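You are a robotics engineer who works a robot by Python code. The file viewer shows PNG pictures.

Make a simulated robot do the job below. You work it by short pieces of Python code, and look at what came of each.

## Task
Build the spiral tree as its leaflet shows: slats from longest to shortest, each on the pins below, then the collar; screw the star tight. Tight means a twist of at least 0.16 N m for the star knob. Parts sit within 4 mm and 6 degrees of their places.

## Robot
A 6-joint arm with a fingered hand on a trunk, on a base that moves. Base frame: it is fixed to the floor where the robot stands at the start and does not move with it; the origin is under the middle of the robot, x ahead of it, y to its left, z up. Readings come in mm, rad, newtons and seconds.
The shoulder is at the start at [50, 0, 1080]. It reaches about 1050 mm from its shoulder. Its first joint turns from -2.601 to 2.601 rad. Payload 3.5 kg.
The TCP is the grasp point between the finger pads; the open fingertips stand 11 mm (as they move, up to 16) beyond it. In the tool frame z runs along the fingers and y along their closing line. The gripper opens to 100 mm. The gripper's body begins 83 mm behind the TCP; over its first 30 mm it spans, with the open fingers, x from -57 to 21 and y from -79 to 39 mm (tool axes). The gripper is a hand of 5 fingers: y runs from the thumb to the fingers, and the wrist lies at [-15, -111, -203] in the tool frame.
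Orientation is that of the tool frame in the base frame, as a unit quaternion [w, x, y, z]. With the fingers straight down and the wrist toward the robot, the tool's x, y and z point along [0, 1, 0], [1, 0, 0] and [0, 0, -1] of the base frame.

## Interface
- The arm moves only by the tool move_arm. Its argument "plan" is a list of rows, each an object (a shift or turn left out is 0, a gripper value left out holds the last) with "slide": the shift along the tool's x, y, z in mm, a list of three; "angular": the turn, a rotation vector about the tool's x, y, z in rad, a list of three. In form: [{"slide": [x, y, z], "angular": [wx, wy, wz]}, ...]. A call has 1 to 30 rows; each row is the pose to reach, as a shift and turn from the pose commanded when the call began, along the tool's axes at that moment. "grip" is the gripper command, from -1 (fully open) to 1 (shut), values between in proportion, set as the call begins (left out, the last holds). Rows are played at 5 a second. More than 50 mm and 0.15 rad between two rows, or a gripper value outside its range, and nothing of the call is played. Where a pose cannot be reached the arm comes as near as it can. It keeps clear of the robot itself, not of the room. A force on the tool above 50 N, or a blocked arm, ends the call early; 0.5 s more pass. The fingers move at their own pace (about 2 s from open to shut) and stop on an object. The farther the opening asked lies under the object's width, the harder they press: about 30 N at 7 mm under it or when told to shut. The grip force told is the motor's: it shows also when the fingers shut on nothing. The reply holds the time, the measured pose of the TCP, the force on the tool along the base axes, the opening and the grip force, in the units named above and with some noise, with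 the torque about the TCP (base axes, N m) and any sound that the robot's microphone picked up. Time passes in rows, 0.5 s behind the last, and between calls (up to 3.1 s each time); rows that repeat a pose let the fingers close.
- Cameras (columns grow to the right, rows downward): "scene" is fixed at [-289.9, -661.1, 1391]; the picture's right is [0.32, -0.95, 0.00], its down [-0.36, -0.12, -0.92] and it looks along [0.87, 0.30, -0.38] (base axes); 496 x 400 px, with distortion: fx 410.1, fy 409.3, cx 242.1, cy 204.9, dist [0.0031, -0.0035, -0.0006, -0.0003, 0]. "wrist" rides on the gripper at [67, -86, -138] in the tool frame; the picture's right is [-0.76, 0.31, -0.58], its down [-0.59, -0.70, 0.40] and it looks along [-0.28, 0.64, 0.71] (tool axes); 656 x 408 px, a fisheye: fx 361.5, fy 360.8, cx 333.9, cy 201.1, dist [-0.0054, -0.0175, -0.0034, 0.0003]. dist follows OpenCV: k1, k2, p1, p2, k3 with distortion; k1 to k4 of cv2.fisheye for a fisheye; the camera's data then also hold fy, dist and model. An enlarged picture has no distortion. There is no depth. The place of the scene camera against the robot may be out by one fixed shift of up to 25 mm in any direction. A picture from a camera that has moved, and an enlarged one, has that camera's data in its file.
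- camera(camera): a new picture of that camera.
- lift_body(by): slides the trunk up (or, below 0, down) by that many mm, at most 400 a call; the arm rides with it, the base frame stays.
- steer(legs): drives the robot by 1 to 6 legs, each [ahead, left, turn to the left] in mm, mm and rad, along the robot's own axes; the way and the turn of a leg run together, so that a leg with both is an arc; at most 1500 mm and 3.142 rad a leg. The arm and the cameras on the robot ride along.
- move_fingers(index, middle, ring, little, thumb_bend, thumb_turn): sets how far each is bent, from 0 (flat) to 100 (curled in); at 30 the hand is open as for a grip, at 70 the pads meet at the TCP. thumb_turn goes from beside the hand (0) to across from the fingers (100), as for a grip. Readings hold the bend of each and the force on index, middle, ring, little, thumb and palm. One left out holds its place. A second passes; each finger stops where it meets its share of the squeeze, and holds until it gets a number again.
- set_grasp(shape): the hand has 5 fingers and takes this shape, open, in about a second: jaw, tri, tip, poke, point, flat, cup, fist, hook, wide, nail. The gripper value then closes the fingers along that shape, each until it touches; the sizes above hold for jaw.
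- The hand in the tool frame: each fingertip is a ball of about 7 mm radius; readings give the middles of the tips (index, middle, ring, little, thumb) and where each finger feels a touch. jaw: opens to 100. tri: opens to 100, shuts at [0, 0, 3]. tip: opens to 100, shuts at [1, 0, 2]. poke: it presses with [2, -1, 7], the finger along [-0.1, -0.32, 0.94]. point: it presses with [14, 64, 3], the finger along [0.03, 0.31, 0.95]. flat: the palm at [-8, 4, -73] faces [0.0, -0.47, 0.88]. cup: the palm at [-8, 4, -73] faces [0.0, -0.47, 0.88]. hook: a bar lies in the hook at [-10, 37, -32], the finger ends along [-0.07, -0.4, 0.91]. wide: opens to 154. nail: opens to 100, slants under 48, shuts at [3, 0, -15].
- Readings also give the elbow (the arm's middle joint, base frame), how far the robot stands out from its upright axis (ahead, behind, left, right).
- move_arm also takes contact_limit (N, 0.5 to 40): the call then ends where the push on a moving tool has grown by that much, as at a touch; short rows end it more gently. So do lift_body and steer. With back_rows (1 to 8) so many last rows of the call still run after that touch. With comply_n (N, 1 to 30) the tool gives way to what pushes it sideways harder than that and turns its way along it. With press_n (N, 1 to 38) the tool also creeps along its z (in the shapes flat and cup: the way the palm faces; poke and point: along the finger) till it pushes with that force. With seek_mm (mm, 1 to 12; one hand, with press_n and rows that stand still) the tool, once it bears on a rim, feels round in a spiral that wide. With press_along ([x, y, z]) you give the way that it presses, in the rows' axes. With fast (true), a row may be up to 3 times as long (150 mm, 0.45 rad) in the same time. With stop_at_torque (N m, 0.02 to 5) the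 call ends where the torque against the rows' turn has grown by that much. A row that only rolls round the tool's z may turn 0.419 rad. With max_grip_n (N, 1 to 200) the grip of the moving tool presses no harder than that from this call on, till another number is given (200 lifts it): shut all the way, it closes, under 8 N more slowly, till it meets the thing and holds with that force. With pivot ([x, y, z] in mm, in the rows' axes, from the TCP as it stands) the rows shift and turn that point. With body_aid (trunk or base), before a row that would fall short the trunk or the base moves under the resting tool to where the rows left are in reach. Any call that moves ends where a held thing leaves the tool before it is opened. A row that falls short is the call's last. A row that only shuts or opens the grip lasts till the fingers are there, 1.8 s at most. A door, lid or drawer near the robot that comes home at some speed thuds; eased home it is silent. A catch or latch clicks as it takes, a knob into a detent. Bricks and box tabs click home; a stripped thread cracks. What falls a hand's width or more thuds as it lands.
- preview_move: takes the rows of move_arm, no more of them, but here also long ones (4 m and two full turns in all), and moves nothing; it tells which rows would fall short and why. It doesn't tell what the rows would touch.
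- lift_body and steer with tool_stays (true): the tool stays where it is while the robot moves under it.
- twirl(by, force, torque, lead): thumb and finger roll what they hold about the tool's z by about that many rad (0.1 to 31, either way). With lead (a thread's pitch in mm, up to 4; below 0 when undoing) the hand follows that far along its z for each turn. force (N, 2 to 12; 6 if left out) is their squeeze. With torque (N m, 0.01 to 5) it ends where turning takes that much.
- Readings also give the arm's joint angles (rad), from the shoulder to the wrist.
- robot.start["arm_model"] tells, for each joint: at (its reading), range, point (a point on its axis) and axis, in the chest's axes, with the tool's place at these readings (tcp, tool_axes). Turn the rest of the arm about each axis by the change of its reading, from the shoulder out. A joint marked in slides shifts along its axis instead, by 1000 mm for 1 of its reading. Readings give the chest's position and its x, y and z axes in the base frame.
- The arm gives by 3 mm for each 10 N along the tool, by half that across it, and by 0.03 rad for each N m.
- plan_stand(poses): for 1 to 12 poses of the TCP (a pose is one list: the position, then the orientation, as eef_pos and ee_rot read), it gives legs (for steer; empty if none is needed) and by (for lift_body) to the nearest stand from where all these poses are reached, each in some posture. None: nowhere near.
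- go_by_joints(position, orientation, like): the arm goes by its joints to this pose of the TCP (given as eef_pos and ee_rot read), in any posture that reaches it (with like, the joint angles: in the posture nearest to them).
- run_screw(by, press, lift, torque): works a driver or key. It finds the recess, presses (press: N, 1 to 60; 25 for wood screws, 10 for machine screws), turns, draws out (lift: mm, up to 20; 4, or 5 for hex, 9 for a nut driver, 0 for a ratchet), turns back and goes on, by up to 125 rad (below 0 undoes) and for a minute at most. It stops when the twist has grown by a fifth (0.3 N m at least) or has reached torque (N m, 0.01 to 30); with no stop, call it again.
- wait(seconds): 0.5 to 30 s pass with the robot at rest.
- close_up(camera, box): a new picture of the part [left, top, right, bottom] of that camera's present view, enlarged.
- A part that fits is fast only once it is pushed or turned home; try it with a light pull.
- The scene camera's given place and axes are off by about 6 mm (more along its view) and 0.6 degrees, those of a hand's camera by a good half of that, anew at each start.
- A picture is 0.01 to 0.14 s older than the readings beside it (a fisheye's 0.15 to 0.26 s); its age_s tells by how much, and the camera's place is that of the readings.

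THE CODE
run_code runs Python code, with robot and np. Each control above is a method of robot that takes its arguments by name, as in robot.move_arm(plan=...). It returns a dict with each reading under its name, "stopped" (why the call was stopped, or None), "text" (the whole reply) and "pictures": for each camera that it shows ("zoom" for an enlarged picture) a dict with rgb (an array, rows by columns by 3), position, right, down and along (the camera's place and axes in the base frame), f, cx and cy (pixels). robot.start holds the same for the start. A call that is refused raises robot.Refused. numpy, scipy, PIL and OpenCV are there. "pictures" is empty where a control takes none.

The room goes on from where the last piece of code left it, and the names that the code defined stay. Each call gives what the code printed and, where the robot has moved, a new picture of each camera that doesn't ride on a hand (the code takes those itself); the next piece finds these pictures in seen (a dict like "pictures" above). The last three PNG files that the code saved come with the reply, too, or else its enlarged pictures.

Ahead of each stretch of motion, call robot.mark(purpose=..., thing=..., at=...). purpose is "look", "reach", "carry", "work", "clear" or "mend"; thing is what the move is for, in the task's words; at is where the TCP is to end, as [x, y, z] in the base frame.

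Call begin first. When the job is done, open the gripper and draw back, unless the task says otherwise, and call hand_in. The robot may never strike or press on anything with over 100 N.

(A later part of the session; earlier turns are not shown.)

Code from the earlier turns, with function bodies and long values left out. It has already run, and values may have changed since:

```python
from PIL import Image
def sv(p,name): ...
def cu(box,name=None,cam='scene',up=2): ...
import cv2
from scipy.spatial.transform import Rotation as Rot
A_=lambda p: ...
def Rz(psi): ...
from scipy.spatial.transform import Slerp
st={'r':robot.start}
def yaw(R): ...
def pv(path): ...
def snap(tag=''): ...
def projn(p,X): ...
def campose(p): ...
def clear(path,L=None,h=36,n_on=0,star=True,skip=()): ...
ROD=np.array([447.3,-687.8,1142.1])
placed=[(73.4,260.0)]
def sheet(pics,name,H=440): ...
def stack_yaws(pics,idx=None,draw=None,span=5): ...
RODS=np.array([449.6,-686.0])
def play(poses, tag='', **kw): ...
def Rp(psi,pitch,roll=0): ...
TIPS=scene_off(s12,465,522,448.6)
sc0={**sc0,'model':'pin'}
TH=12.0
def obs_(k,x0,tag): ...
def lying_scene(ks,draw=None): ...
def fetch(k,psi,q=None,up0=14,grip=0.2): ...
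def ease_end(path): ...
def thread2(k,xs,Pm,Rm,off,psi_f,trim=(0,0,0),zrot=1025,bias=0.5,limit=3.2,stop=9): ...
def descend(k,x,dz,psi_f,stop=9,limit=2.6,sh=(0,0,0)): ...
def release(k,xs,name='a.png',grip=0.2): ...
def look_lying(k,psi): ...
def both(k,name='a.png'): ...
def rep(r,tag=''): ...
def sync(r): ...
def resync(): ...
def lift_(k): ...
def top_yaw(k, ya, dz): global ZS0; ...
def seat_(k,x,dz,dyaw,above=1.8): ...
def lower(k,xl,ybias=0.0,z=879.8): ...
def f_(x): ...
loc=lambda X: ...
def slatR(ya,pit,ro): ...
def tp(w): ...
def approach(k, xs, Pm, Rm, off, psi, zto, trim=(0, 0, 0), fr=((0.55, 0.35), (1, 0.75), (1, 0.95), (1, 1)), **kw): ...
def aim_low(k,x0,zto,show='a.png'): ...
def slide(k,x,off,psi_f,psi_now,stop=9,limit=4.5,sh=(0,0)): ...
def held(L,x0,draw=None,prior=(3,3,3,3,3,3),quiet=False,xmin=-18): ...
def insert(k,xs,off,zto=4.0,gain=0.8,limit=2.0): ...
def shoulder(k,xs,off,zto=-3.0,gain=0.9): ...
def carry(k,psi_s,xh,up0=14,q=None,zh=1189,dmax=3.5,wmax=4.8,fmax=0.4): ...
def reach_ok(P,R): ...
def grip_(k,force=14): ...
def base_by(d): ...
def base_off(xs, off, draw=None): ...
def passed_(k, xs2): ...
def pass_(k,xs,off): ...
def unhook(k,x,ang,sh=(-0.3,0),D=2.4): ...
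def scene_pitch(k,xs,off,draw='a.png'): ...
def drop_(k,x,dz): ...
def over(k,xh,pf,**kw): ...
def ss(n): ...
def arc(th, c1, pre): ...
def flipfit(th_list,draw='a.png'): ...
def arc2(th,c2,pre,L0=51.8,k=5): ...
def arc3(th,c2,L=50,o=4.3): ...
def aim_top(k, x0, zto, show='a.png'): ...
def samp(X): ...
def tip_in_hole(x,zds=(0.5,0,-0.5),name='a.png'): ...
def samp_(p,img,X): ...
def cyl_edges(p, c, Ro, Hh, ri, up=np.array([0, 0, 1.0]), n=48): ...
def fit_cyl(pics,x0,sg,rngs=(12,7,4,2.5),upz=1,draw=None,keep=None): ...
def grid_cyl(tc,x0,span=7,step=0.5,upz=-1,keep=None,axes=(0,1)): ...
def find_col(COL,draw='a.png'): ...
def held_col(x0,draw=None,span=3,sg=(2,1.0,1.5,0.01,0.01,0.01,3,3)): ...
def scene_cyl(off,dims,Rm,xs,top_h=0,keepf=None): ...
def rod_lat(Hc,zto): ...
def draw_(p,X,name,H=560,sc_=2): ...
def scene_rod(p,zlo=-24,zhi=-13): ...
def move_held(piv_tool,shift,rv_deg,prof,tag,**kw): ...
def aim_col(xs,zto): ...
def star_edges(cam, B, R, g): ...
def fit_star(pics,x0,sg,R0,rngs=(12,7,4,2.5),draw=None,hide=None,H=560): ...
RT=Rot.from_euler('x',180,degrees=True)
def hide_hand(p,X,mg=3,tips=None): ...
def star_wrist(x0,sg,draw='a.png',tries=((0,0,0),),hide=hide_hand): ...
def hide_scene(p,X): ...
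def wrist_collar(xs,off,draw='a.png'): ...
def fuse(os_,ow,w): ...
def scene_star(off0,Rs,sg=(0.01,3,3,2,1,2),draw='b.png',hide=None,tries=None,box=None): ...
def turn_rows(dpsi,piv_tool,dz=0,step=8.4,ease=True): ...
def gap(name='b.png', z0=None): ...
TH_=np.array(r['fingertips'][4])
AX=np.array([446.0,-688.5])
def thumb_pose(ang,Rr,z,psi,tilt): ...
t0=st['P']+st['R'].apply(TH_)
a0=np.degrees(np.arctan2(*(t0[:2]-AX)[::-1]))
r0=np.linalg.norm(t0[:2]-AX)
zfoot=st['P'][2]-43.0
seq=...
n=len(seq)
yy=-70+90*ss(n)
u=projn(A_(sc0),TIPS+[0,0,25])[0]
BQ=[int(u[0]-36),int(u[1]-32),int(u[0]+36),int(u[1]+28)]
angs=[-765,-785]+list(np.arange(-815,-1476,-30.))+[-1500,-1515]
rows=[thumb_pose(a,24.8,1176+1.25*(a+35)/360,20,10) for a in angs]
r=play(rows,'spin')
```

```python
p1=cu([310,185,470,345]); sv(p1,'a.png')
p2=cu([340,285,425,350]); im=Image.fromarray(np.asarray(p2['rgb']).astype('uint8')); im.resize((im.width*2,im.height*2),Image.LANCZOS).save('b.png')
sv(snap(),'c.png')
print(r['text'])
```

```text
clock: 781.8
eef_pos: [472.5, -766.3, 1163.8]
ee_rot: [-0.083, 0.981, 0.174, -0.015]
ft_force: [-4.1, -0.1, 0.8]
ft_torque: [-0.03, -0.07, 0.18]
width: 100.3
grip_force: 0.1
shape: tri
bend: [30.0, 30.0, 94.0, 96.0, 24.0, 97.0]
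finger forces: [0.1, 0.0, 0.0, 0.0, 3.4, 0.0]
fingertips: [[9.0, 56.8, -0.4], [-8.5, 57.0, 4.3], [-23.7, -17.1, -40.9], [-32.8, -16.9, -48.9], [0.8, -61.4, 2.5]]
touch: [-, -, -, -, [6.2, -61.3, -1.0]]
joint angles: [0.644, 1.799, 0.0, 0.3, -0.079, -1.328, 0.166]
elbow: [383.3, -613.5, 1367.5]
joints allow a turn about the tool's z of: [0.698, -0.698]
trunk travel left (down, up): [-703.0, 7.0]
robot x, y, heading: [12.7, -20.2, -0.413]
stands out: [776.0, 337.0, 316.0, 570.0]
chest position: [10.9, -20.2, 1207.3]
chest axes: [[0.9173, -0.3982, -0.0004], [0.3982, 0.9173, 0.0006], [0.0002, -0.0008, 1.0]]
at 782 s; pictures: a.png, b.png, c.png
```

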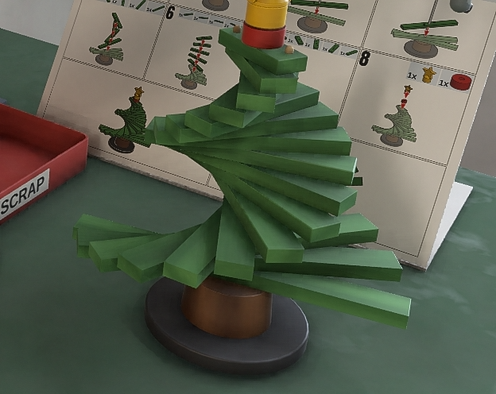

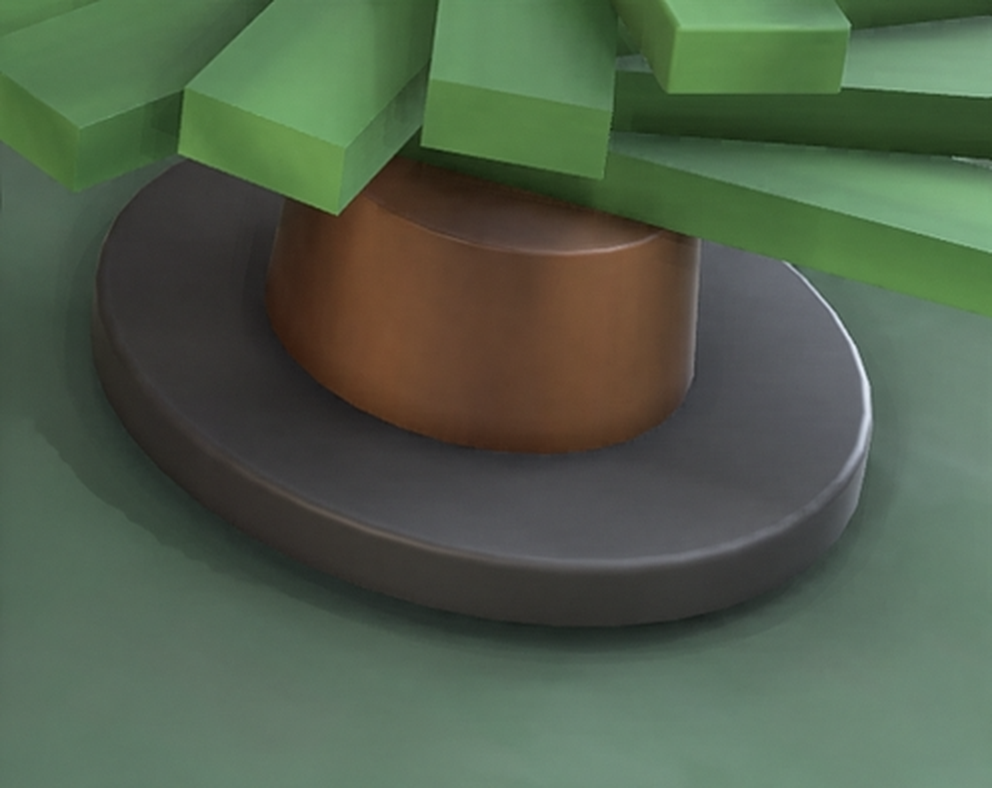

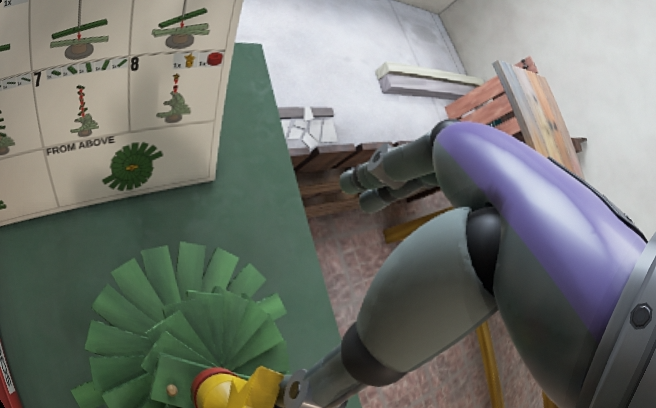

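```python
pb=A_(p2); p00=A_(robot.start['pictures']['scene'])
im0=np.asarray(p00['rgb']).astype('uint8'); 
def up_pic(p,box,s):
    q=dict(p); im=np.asarray(p['rgb']).astype('uint8')[box[1]:box[3],box[0]:box[2]]; q['rgb']=cv2.resize(im,None,fx=s,fy=s,interpolation=cv2.INTER_CUBIC)
    q['f']=p['f']*s; q['cx']=(p['cx']-box[0]+0.5)*s-0.5; q['cy']=(p['cy']-box[1]+0.5)*s-0.5
    if 'fy' in p: q['fy']=p['fy']*s
    return q
p0u=up_pic(p00,[340,285,425,350],4)
best=None
for R_ in (60,63,66,69):
  for Hh in (10,13):
    x,q=fit_cyl([p0u],[TIPS[0],TIPS[1],864+Hh,R_,Hh,0.1,0,0],[3,3,3,5,3,0.001,0.01,0.01],rngs=(12,7,4,2.5)); s_=sum(n*f for l,(n,f) in q.items() if l!=2)
    if best is None or s_>best[0]: best=(s_,x,q)
xb0,q=fit_cyl([p0u],best[1],[3,3,3,5,3,0.001,0.01,0.01],rngs=(4,2.5),draw='a.png'); print(xb0,q)
best=None
for dx in (-8,-4,0,4):
  for dy in (-8,-4,0):
   for ty in (0,2.5):
    xi=xb0+[dx,dy,ty,0,0,0,0,ty]
    x,q=fit_cyl([pb],xi,[10,10,1.5,0.01,0.3,0.001,3,3],rngs=(16,9,5,2.5)); s_=sum(n*f for l,(n,f) in q.items() if l!=2)
    if best is None or s_>best[0]: best=(s_,x,q)
xb1,q=fit_cyl([pb],best[1],[10,10,1.5,0.01,0.3,0.001,3,3],rngs=(4,2.5),draw='b.png'); print(xb1,q,xb1-xb0)
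```

```text
[ 449.74 -685.23  875.79   64.29   11.1     0.1    -0.     -0.  ] {0: (37, 0.65), 1: (22, 0.82), 2: (12, 0.83), 3: (11, 0.73)}
[ 452.87 -691.23  874.09   64.29   10.97    0.1    -0.75    1.27] {0: (38, 0.87), 1: (24, 0.96), 2: (4, 1.0), 3: (8, 0.88)} [ 3.13 -6.   -1.7  -0.   -0.13 -0.   -0.75  1.27]
at 782 s; pictures: a.png, b.png
```

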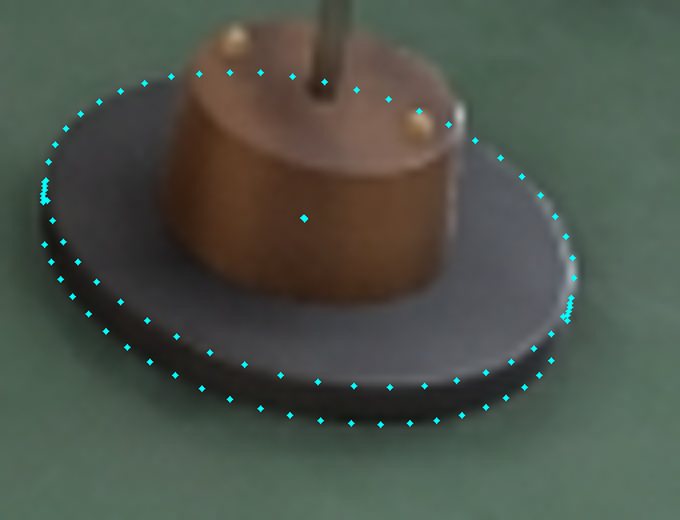

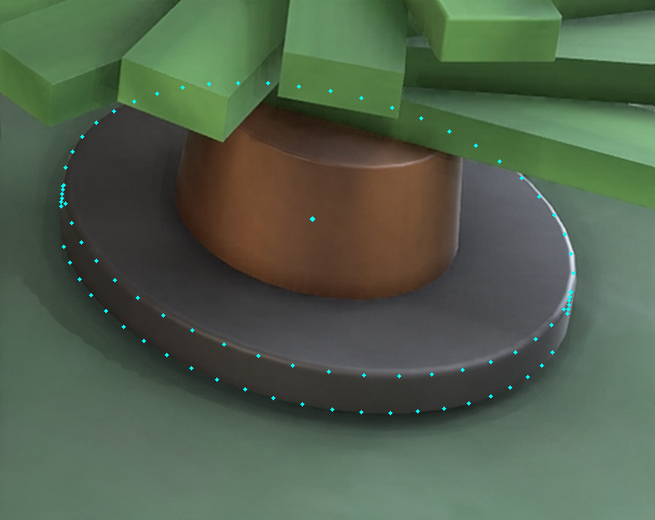

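```python
P0=st['P'].copy(); R0=st['R']
path=[(-1,-0.5,0),(-3,-1.6,-0.3),(-5.3,-2.9,-0.7),(-7.6,-4.1,-1.1),(-9.8,-5.3,-1.5),(-12,-6.5,-1.8),(-14,-8,-2),(-16.5,-11,-1.5),(-19,-16,0),(-21,-22,2),(-22,-25,3)]
robot.mark(purpose='mend',thing='tree (leaning on the thumb)',at=(P0+path[-1]).tolist())
r=play([(P0+d,R0) for d in path],'give way'); print(r['finger forces'],r.get('touch'),r.get('sound'))
p1=cu([310,160,470,345]); sv(p1,'a.png'); pb=A_(cu([340,285,425,350]))
best=None
for dx in (-8,-4,0,4):
  for dy in (-8,-4):
    x,q=fit_cyl([pb],xb0+[dx,dy,0,0,0,0,0,0],[10,10,0.01,0.01,0.3,0.001,0.01,0.01],rngs=(16,9,5,2.5)); s_=sum(n*f for l,(n,f) in q.items() if l!=2)
    if best is None or s_>best[0]: best=(s_,x,q)
print(best[1]-xb0,best[2])
u=projn(A_(sc0),TIPS+[0,-6,10])[0]; BQ=[int(u[0]-30),int(u[1]-30),int(u[0]+30),int(u[1]+24)]; sheet([snap(),cu(BQ)],'b.png',H=500)
```

```text
give way t 785.1 P [ 450.  -792.7 1166.3] dP [-0.2  -1.19 -0.56] dR [-0.33 -0.05 -0.24] yaw 19.8 F [0.1, -0.4, -0.7] T [0.0, -0.02, -0.01] w 99.4 gf 0.0 
[0.1, 0.1, 0.1, 0.0, 0.0, 0.1] None None
[-0.35 -6.91 -0.   -0.   -0.02  0.   -0.   -0.  ] {0: (31, 0.81), 1: (21, 0.95), 2: (6, 0.33), 3: (11, 0.82)}
at 785 s; pictures: scene, a.png, b.png
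```

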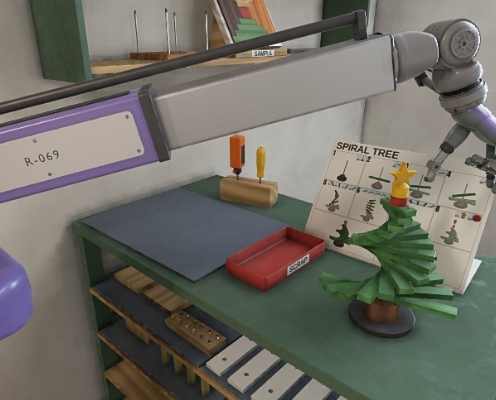

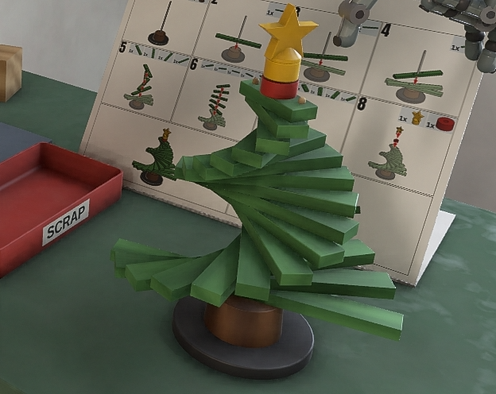

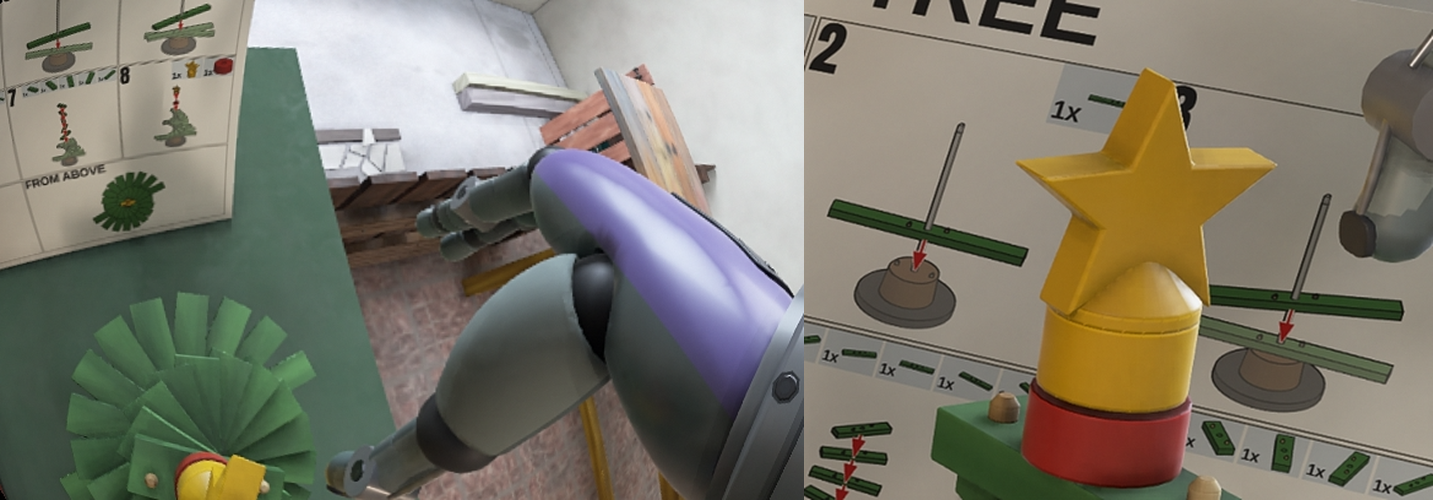

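```python
TIPS0=TIPS.copy(); ROD0=ROD.copy()
u=projn(A_(sc0),TIPS0+[0,-7,-16])[0]; p=A_(cu([int(u[0]-18),int(u[1]-14),int(u[0]+18),int(u[1]+14)]))
keep=lambda X:(X[:,0]<TIPS0[0]-2)|(X[:,2]<TIPS0[2]-14)
xi=grid_cyl(p,[TIPS0[0],TIPS0[1]-7,TIPS0[2]-12.55,14.6,13.9,0.1,0,0],span=3,upz=1,keep=keep)
xc,q=fit_cyl([p],xi,[3,3,0.01,0.1,0.1,0.001,0.01,0.01],rngs=(5,3,2),keep=keep,draw='a.png'); print(xc[:3]-TIPS0,q)
best=None
for d in (-50,-58,-66,-74):
    o_,R_=scene_star(np.array([xc[0]-TIPS0[0],xc[1]-TIPS0[1],-11.]),Rot.from_euler('z',d,degrees=True),sg=(0.01,1,1,0.01,0.01,8),tries=[(0,0,0),(0,0.6,0),(0,-0.6,0)],draw='b.png')
```

```text
[  1.22  -6.35 -12.55] {0: (17, 1.0), 1: (24, 0.96), 3: (12, 1.0)}
scene star [  1.22  -6.27 -11.01] up [-0.  0.] dir -58.1 {0: (27, 0.74), 1: (19, 0.84), 2: (16, 1.0), 3: (16, 0.94), 4: (12, 0.67)}
scene star [  1.22  -6.43 -10.97] up [ 0. -0.] dir -63.4 {0: (34, 0.91), 1: (22, 1.0), 2: (16, 1.0), 3: (15, 1.0), 4: (15, 1.0)}
scene star [  1.22  -6.43 -10.97] up [ 0. -0.] dir -63.3 {0: (36, 0.92), 1: (22, 1.0), 2: (16, 1.0), 3: (15, 1.0), 4: (15, 1.0)}
scene star [  1.22  -6.43 -10.97] up [ 0. -0.] dir -63.4 {0: (35, 0.86), 1: (22, 0.95), 2: (16, 1.0), 3: (15, 1.0), 4: (16, 0.94)}
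at 785 s; pictures: a.png, b.png
```

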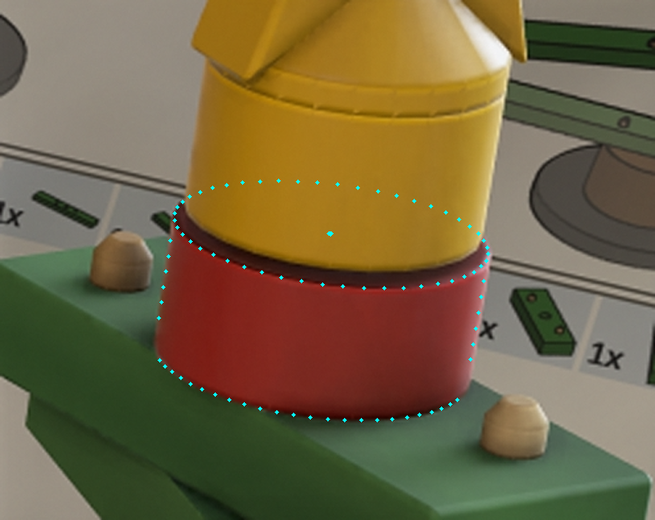

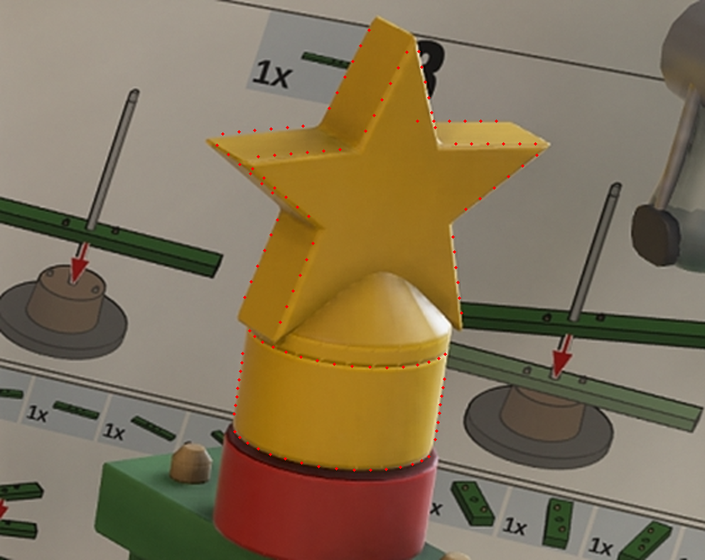

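```python
SHIFT=np.array([0.7,-6.5,0]); TIPS=TIPS0+SHIFT; ROD=ROD0+SHIFT; RODS0=RODS.copy(); RODS=RODS0+SHIFT[:len(RODS0)]
print(stack_yaws([A_(cu([310,185,470,345]))],span=6,draw='a.png')[1])
GP=np.array([ROD[0]-0.5,ROD[1]-0.3,1142.1-11+39.5-1.0]); PCS=np.array([-0.6,-1.0,3.2])
def star_pose(psi,pitch,dz=0,roll=0): R=Rp(psi,pitch,roll); return (GP+[0,0,dz]-R.apply(PCS),R)
for pit in (0,-8,-12,-16,-20,-25):
    out=[]
    for p in (116.6,121):
        pa=[star_pose(20,0,45),star_pose(70,pit,45),star_pose(p,pit,45),star_pose(p,pit,20),star_pose(p,pit)]+[star_pose(a,pit) for a in (90,60,30,0,-30,-50)]
        out.append(pv(pa)['text'].split('\n')[0][:110])
    print(pit,out)
```

```text
[ 6.8   7.7   6.4   5.1   5.86  5.53  5.4   5.41  4.    3.8   4.7   5.6   5.5   5.01  3.73  4.84 -0.99]
0 ["would fall short: row 3, 4, 5, 6 (row 3: the arm would meet the robot's body; short by 0.0 mm and 0.454 rad; a", "would fall short: row 3, 4, 5, 6 (row 3: the arm would meet the robot's body; short by 1.0 mm and 0.524 rad; a"]
-8 ["would fall short: row 3, 4, 5, 6 (row 3: the arm would meet the robot's body; short by 0.0 mm and 0.367 rad; a", "would fall short: row 3, 4, 5, 6 (row 3: the arm would meet the robot's body; short by 0.0 mm and 0.436 rad; a"]
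-12 ["would fall short: row 3, 4, 5 (row 3: the arm would meet the robot's body; short by 1.0 mm and 0.244 rad; anot", "would fall short: row 3, 4, 5 (row 3: the arm would meet the robot's body; short by 1.0 mm and 0.332 rad; anot"]
-16 ['every row is in reach', 'every row is in reach']
-20 ['would fall short: row 11 (row 11: joint 3 at its end (1 is at the shoulder); short by 2.0 mm and 0.07 rad; no ', 'would fall short: row 11 (row 11: joint 3 at its end (1 is at the shoulder); short by 2.0 mm and 0.07 rad; no ']
-25 ['would fall short: row 11 (row 11: joint 3 at its end (1 is at the shoulder); short by 1.0 mm and 0.209 rad; no', 'would fall short: row 11 (row 11: joint 3 at its end (1 is at the shoulder); short by 1.0 mm and 0.209 rad; no']
at 785 s; pictures: scene, a.png
```

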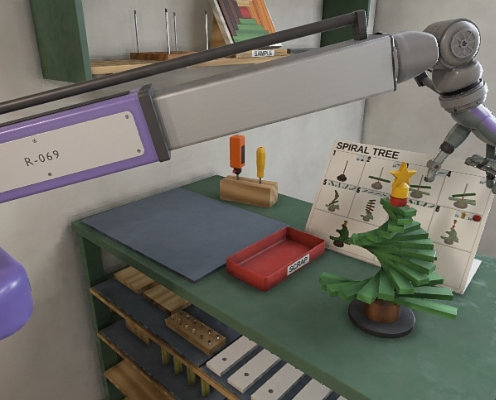

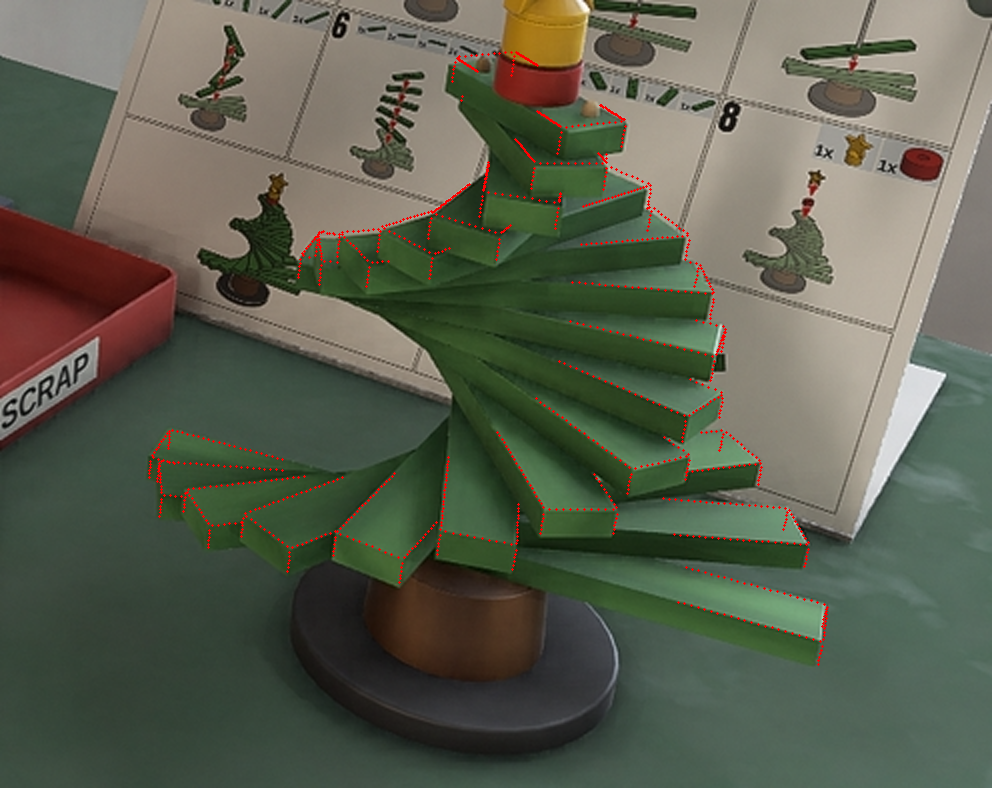

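```python
resync(); PIT=-18; GP=np.array([ROD[0]-0.5,ROD[1]-0.3,1142.1-11+40-1.0])
Pf,Rf=star_pose(116,PIT); t0=st['P']+st['R'].apply(TH_); t1=Pf+Rf.apply(TH_)
pol=lambda t:(np.degrees(np.arctan2(*(t[:2]-GP[:2])[::-1]))%360,np.linalg.norm(t[:2]-GP[:2]))
(a0,r0),(a1,r1)=pol(t0),pol(t1); print(a0,r0,a1,r1)
n=19; w_=np.ones(n); w_[[0,-1]]=0.3; w_[[1,-2]]=0.7; fs=np.cumsum(w_)/w_.sum(); rows=[]; y0=yaw(st['R'])
for f in fs:
    R=Rp(y0+(116-y0)*f,PIT*min(1,f*1.25),10*(1-f)); a=np.radians(a0+(a1-a0)*f); rr=r0+(r1-r0)*f
    t=np.r_[GP[:2]+rr*np.array([np.cos(a),np.sin(a)]),t0[2]+(t1[2]-t0[2])*f+10*np.sin(np.pi*f)]; rows.append((t-R.apply(TH_),R))
HO=np.array([[9,57,0,9],[-8.5,57,4,9],[0,-58,3,10],[0,-65,-18,13],[-24,-17,-41,10],[-33,-17,-49,10],[-25,5,-33,10],[-25,22,-36,12],[-40,18,-44,12],[0,-50,-45,14]])
mn=min(float((np.hypot(np.maximum(0,np.linalg.norm((P+R.apply(HO[:,:3]))[:,:2]-GP[:2],axis=1)-rad),np.maximum(0,(P+R.apply(HO[:,:3]))[:,2]-top))-HO[:,3]).min()) for P,R in rows for rad,top in ((24.5,1178),(8,1194.5))); print('clear of star',mn)
robot.mark(purpose='reach',thing='star',at=Pf.tolist())
if mn>6:
    r=play(rows,'regrip'); print(r['finger forces'],r['joint angles'])
    Pm,Rm=campose(snap()); x0=np.r_[Rm.inv().apply(GP-[0,0,40]-Pm),np.degrees(((Rm*RT).inv()*Rot.from_euler('z',116.6,degrees=True)).as_rotvec())]; print(x0)
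    xs,Pm,Rm=star_wrist(x0,[3,3,1,0.5,0.5,2],tries=[(a,b,0) for a in(-2,0,2) for b in (-2,0,2)]); sv(cu(BQ),'b.png')
```

```text
248.53358008027683 47.137816597135846 205.49006093079757 56.90225365749537
clear of star 8.389377432841961
regrip t 789.2 P [ 448.  -692.8 1173.4] dP [ 0.28 -0.04  0.44] dR [-0.29 -0.01 -0.02] yaw 116.0 F [0.5, -0.2, -0.6] T [-0.02, -0.02, -0.04] w 99.4 gf 0.1 
[0.1, 0.0, 0.0, 0.0, 0.1, 0.0] [0.771, 1.799, 0.0, 0.25, 0.661, -1.536, -1.674]
[ 11.93  -1.96  41.11  -0.23 -18.18   0.67]
star [ 13.57   0.33  43.24  -0.64 -17.65   2.38] {0: (39, 0.9), 1: (21, 0.95), 2: (16, 1.0), 3: (13, 0.92), 4: (15, 1.0)} foot [ 449.17 -692.8  1127.55] up [-0.36  0.42] dir 118.3
at 789 s; pictures: scene, a.png, b.png
```

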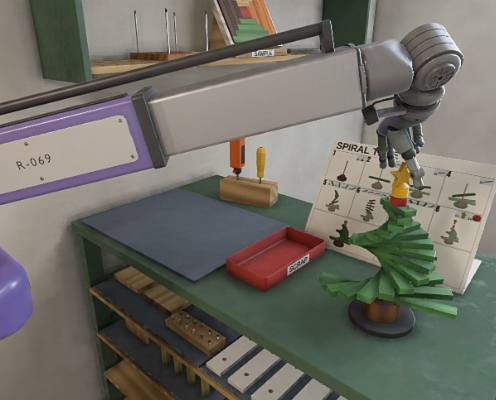

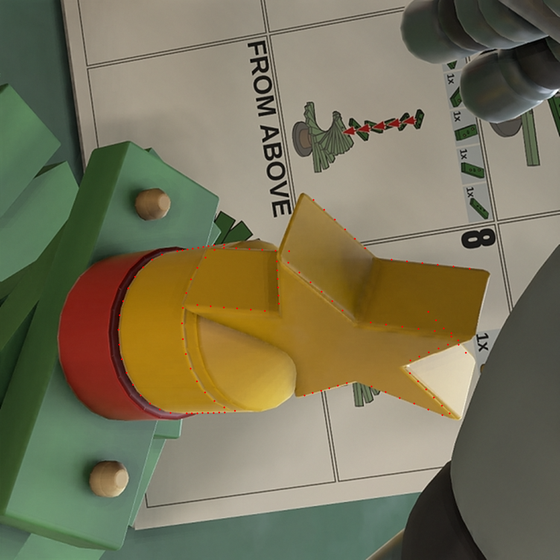

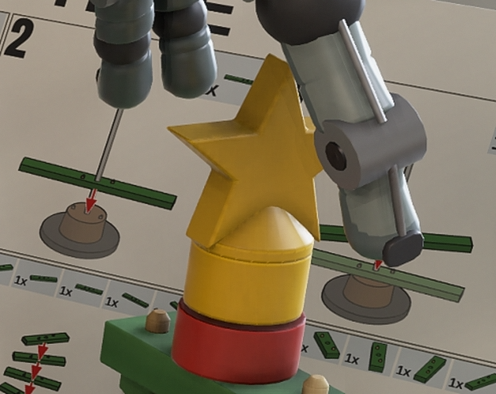

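```python
P0=st['P'].copy(); P1=P0+st['R'].apply([2.2,-0.3,1.2])
r=play([(P0+(P1-P0)*0.5,st['R'])]+[(P1,st['R'])]*10,'grip',grip=1,max_grip_n=26); print(r['finger forces'],r.get('touch'))
if r['finger forces'][4]<18: r=robot.wait(seconds=0.5); rep(r,'wait'); print(r['finger forces'],r.get('touch'))
xs,Pm,Rm=star_wrist(xs-[2.2,-0.3,1.2,0,0,0],[2,2,1,1,1,2],tries=[(a,b,0) for a in(-1,1) for b in (-1,1)]); sv(cu(BQ),'b.png')
```

```text
grip t 791.9 P [ 446.6 -690.9 1171.4] dP [-0.09  0.44  0.26] dR [-0.06  0.11 -0.12] yaw 115.9 F [0.1, 0.8, 0.2] T [0.01, 0.0, -0.02] w 41.3 gf 0.1 
[0.0, 0.0, 0.1, 0.0, 0.0, 0.0] None
wait t 792.5 P [ 446.8 -690.8 1171.4] dP [0.11 0.54 0.26] dR [-0.06  0.11 -0.12] yaw 115.9 F [0.5, 1.1, -0.4] T [0.01, -0.02, 0.02] w 22.2 gf 0.0 
[0.1, 0.9, 0.0, 0.0, 0.0, 0.0] [None, [-8.6, 4.1, 4.7], None, None, None]
star [  8.72  -0.    41.52  -1.26 -15.75   0.75] {0: (25, 0.84), 1: (13, 0.85), 2: (16, 1.0), 3: (6, 0.83), 4: (13, 1.0)} foot [ 450.95 -694.54 1129.73] up [-1.9   1.65] dir 116.7
at 793 s; pictures: scene, a.png, b.png
```

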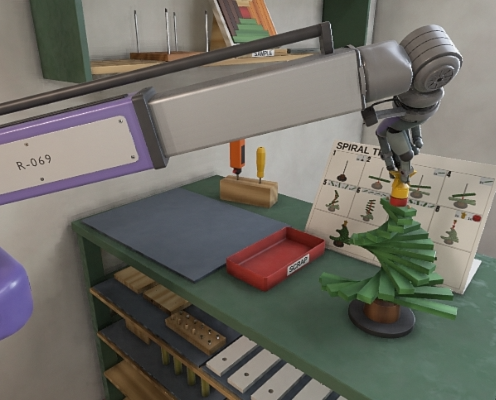

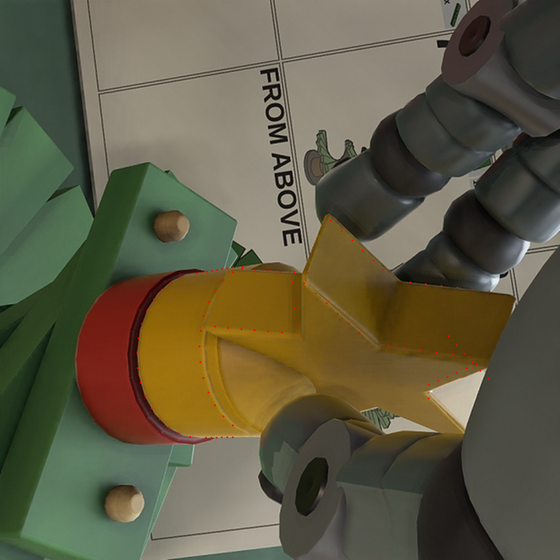

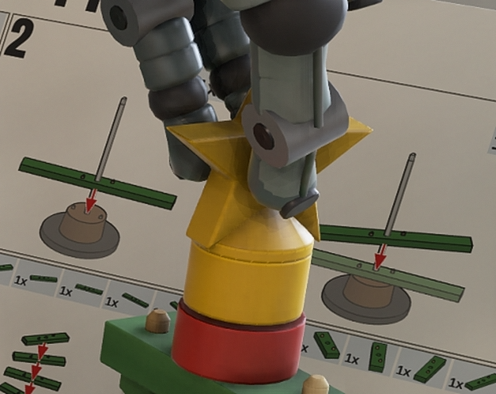

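```python
r=robot.wait(seconds=1.2); rep(r,'wait'); print(r['finger forces'],r.get('touch'),r['fingertips'])
xs,Pm,Rm=star_wrist(np.array([10,0,42,-0.6,-17.8,1]),[2,2,1,0.5,0.5,2],tries=[(a,b,0) for a in(-1,0,1) for b in (-1,1)]); sv(cu(BQ),'b.png')
```

```text
wait t 794.3 P [ 446.7 -690.5 1170.8] dP [ 0.01  0.84 -0.34] dR [ 0.06  0.31 -0.14] yaw 115.9 F [-1.0, 2.1, 0.8] T [0.05, 0.07, 0.08] w 8.3 gf 26.1 
[12.5, 11.0, 0.0, 0.1, 23.5, 0.0] [[6.8, 4.0, 3.3], [-13.2, 4.9, 2.9], None, None, [-1.3, -6.7, 2.0]] [[6.8, 7.6, 1.6], [-13.0, 8.5, 3.0], [-25.1, -17.9, -44.8], [-32.1, -17.4, -52.4], [-1.3, -11.8, 2.0]]
star [  8.93   0.66  40.9   -0.41 -17.21   1.09] {0: (18, 0.89), 1: (17, 0.82), 2: (16, 1.0), 3: (15, 0.87), 4: (16, 0.69)} foot [ 450.17 -694.54 1128.6 ] up [-0.45  0.6 ] dir 117.1
at 794 s; pictures: scene, a.png, b.png
```

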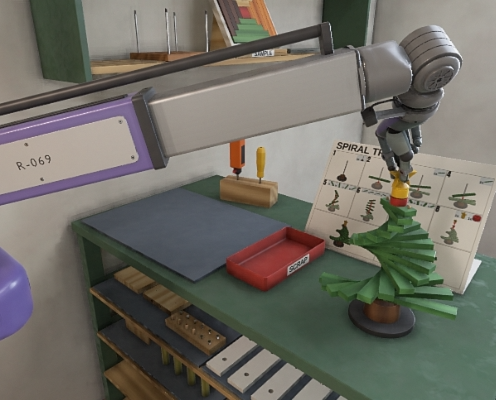

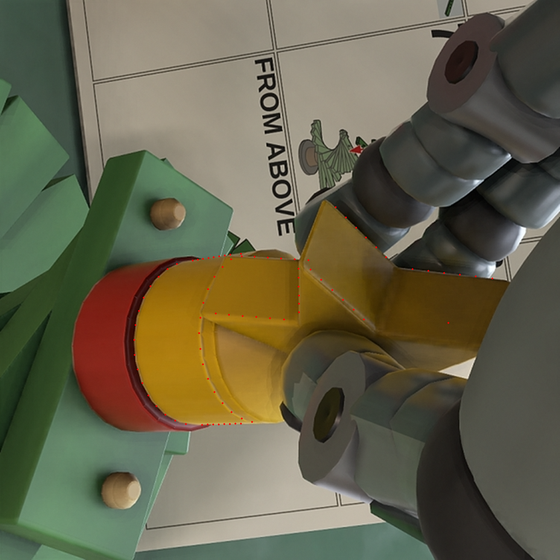

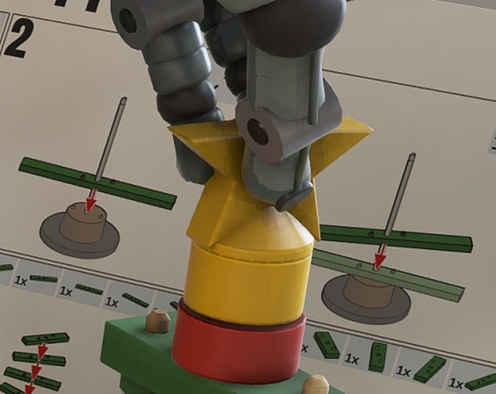

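```python
PV=np.array([9.4,0.2,41.0])
robot.mark(purpose='work',thing='star',at=st['P'].tolist())
rows=turn_rows(-45,PV,dz=0.15,step=2.2); print(len(rows))
r=play(rows,'tighten',stop_at_torque=0.13); print(r['finger forces'],r.get('touch'),r.get('sound'),r['ft_torque'])
o_,R_=scene_star(np.array([0.5,0,-11.]),Rot.from_euler('z',yaw(st['R'])+2,degrees=True),sg=(0.01,1,1,0.5,0.5,8),tries=[(0,0,0),(0,0.6,0),(0,-0.6,0)],hide=hide_scene,draw='b.png')
xs,Pm,Rm=star_wrist(xs,[1,1,1,2,2,5],tries=[(0,0,0),(0,1,0),(0,-1,0)])
```

```text
22
tighten t 798.3 P [ 448.7 -690.  1172.3] dP [-0.83  1.02  1.31] dR [-0.54 -0.35 16.77] yaw 87.6 F [-1.1, -1.7, -0.1] T [-0.03, -0.04, 0.18] w 2.6 gf 26.3 STOP stopped in row 15: the torque grew by the amount asked; the commanded pose is now the measured one
[7.5, 16.4, 0.0, 0.0, 25.5, 0.0] [[7.7, 2.4, 2.0], [-9.1, 7.1, 4.1], None, None, [-0.5, -7.7, 2.6]] None [-0.03, -0.04, 0.18]
scene star [  0.5    0.22 -11.08] up [0.21 0.04] dir 102.9 {0: (22, 0.86), 1: (11, 1.0), 2: (16, 1.0), 3: (15, 0.93), 4: (14, 0.64)}
star [  8.37   0.25  42.22   0.45 -18.32  -0.41] {0: (13, 1.0), 1: (13, 0.77), 2: (16, 0.94), 3: (16, 0.88), 4: (16, 0.94)} foot [ 449.94 -696.11 1128.36] up [-0.07  0.09] dir 87.2
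at 798 s; pictures: scene, b.png, a.png
```

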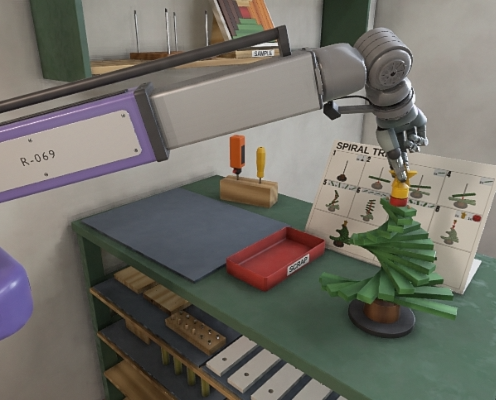

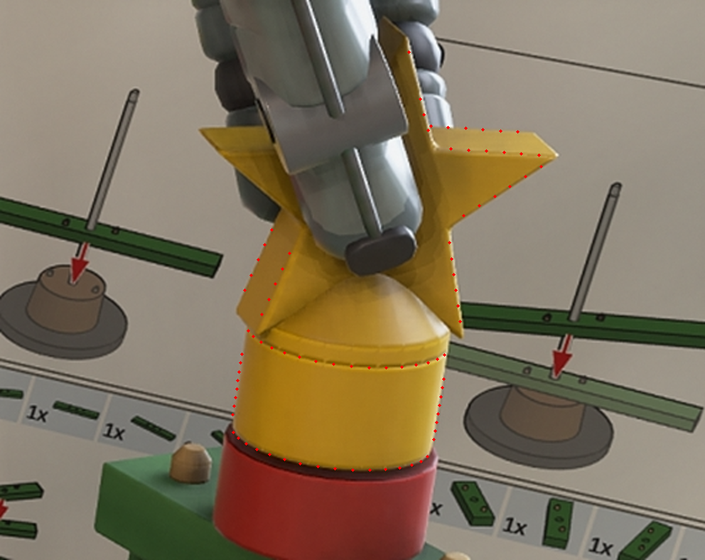

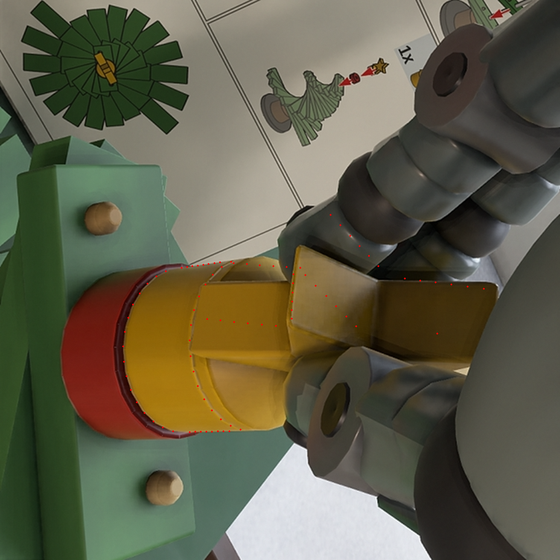

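```python
rows=turn_rows(-16,PV,dz=0.03,step=1.6); rows+=[rows[-1]]*3; print(len(rows))
r=play(rows,'tighten',stop_at_torque=0.075); print(r['finger forces'],r.get('touch'),r.get('sound'),r['ft_torque'])
r=robot.wait(seconds=0.6); rep(r,'hold'); print(r['finger forces'],r.get('sound'))
o_,R_=scene_star(np.array([0.5,0,-11.]),Rot.from_euler('z',98,degrees=True),sg=(0.01,1,1,0.5,0.5,8),tries=[(0,0,0),(0,0.6,0),(0,-0.6,0)],hide=hide_scene,draw='b.png')
```

```text
14
tighten t 799.8 P [ 449.  -690.1 1172.5] dP [-0.84 -0.04  0.23] dR [ 0.04  0.26 13.58] yaw 85.3 F [-0.6, -2.7, 1.6] T [-0.05, -0.03, 0.21] w 2.4 gf 26.3 STOP stopped in row 3: the torque grew by the amount asked; the commanded pose is now the measured one
[7.9, 16.6, 0.0, 0.0, 26.3, 0.0] [[7.5, 2.5, 2.0], [-9.0, 6.2, 3.7], None, None, [0.3, -9.5, 2.1]] None [-0.05, -0.03, 0.21]
hold t 800.4 P [ 449.  -690.1 1172.5] dP [0. 0. 0.] dR [0. 0. 0.] yaw 85.3 F [-2.3, -1.8, 0.2] T [-0.03, -0.03, 0.24] w 2.8 gf 26.0 
[7.9, 17.1, 0.0, 0.0, 26.8, 0.1] None
scene star [  0.5    0.49 -10.95] up [-0.01 -0.26] dir 100.4 {0: (27, 0.81), 1: (11, 1.0), 2: (16, 1.0), 3: (15, 0.93), 4: (12, 0.75)}
at 800 s; pictures: scene, b.png
```

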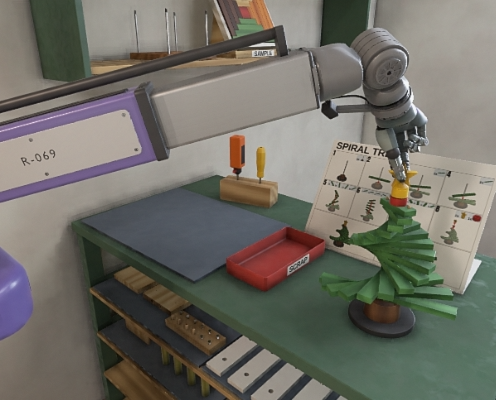

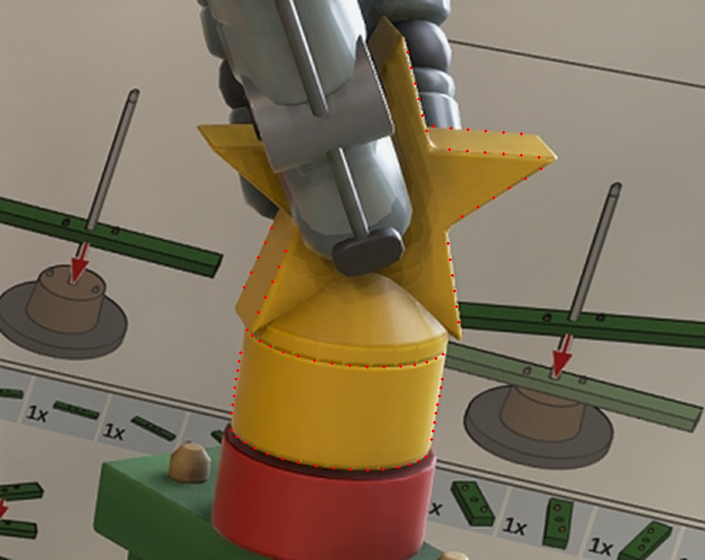

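```python
P0=st['P'].copy(); R0=st['R']; Pe=np.array([400,-555,1255.]); Re=Rz(50)
robot.mark(purpose='clear',thing='star',at=Pe.tolist())
r=play([(P0,R0)],'open',grip=-0.2); print(r['finger forces'],r['fingertips'])
if max(r['finger forces'])<0.6 and r['width']>35:
    sl=Slerp([0,1],Rot.concatenate([R0,Re])); rows=[(P0+[0,0,z],R0) for z in (4,14,29)]
    for f,z in [(0.02,46),(0.08,61),(0.19,72),(0.35,78),(0.53,81),(0.71,82),(0.86,82.5),(0.96,82.5),(1,82.5)]:
        rows.append((np.r_[P0[:2]+(Pe-P0)[:2]*f,P0[2]+z],sl(f)))
    r=play(rows,'back',grip=-1)
p1=cu([310,155,470,345]); im=Image.fromarray(np.asarray(p1['rgb']).astype('uint8')); im.resize((im.width*2,im.height*2),Image.LANCZOS).save('a.png')
o_,R_=scene_star(np.array([0.5,0,-11.]),Rot.from_euler('z',100,degrees=True),sg=(0.01,1,1,0.5,0.5,8),tries=[(0,0,0),(0,0.6,0),(0,-0.6,0)],draw='b.png'); sv(snap(),'c.png')
```

```text
open t 802.5 P [ 450.4 -690.6 1172.4] dP [ 1.4 -0.5 -0.1] dR [-0.   -0.1  -0.64] yaw 84.6 F [0.0, 0.1, 0.3] T [0.0, -0.01, 0.01] w 60.7 gf 0.1 
[0.0, 0.1, 0.0, 0.0, 0.1, 0.1] [[10.0, 36.9, 4.2], [-7.6, 36.4, 4.4], [-22.9, -16.7, -41.8], [-33.0, -16.7, -49.2], [1.0, -38.1, 2.6]]
back t 805.3 P [ 402.7 -554.6 1253.5] dP [ 2.7  0.4 -1.5] dR [ 0.04 -0.36 -0.56] yaw 49.4 F [-0.2, -0.2, -0.5] T [0.02, 0.02, -0.02] w 100.0 gf 0.1 
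scene star [  0.5    0.2  -11.04] up [-0.24  0.12] dir 98.9 {0: (32, 0.84), 1: (19, 0.79), 2: (16, 1.0), 3: (16, 1.0), 4: (15, 0.53)}
at 805 s; pictures: scene, a.png, b.png, c.png
```

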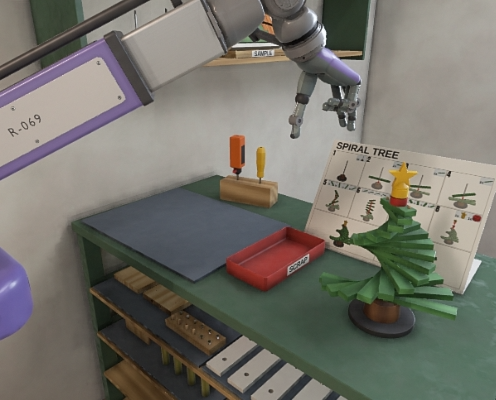

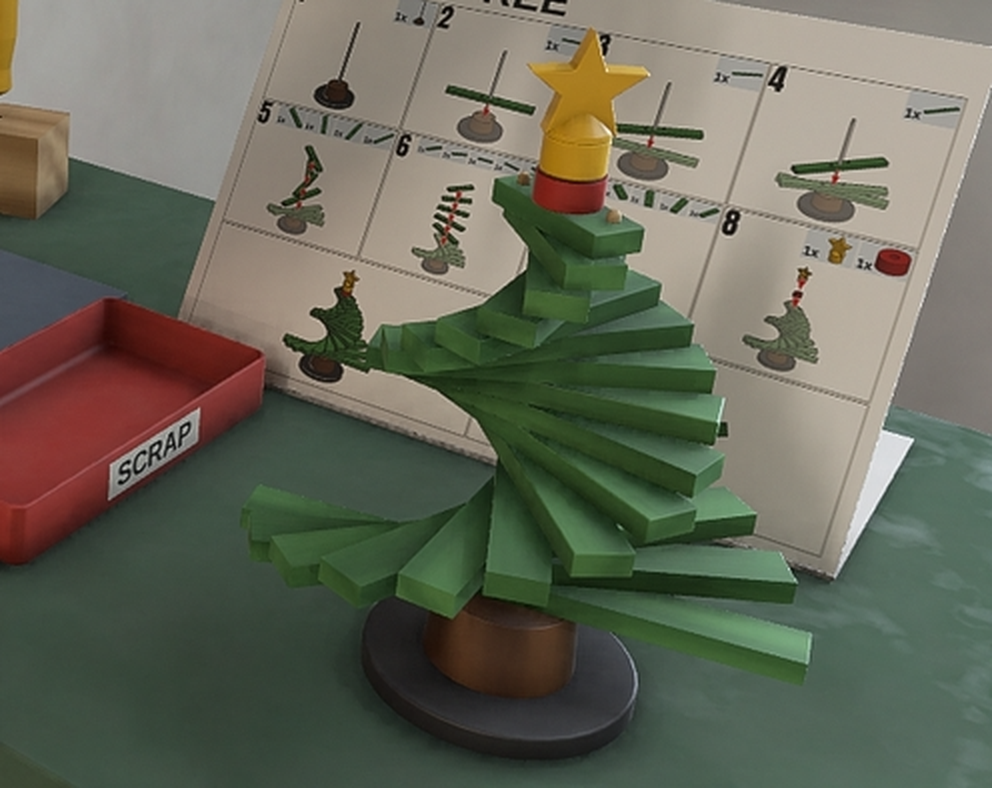

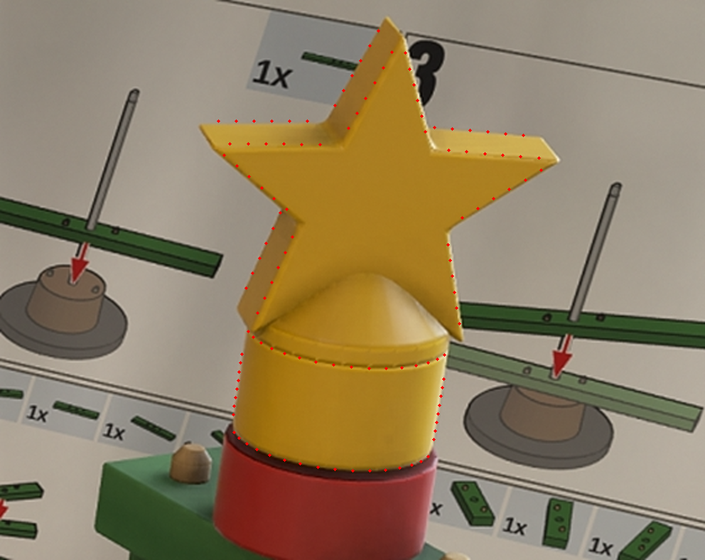

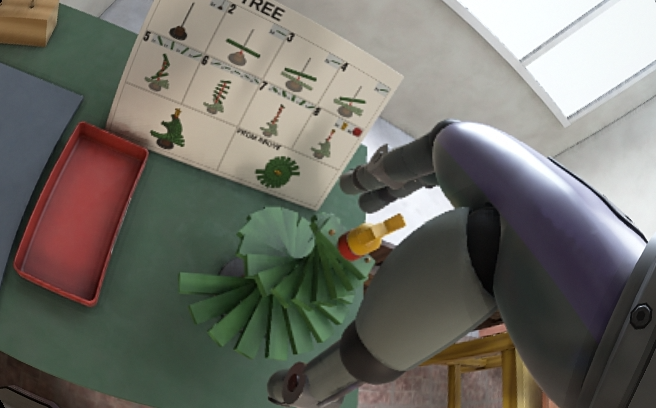

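```python
_pl=list(placed); _TH=TH
placed[:]=[(73.1+6+20*i,L) for i,(a,L) in enumerate(_pl)]; TH=11.89
ya_,dv=stack_yaws([A_(cu([310,185,470,345])),A_(cu([355,185,445,265]))],span=7,draw='a.png'); print(dv.round(1)); print('against slat 1',(dv-dv[0]).round(1)); print('steps',np.diff(ya_).round(1))
TH=_TH
sheet([robot.start['pictures']['scene'],robot.camera(camera='scene')['pictures']['scene']],'b.png',H=600)
```

```text
[6.7 7.5 6.2 4.8 5.5 5.1 5.2 5.4 4.5 5.8 7.4 6.6 5.5 4.8 5.2 4.9 3.7]
against slat 1 [ 0.   0.8 -0.5 -1.9 -1.2 -1.6 -1.5 -1.3 -2.2 -0.9  0.7 -0.1 -1.2 -1.9 -1.5 -1.8 -3. ]
steps [20.8 18.7 18.6 20.7 19.6 20.1 20.2 19.1 21.3 21.6 19.2 18.9 19.3 20.4 19.7 18.8]
at 805 s; pictures: a.png, b.png
```

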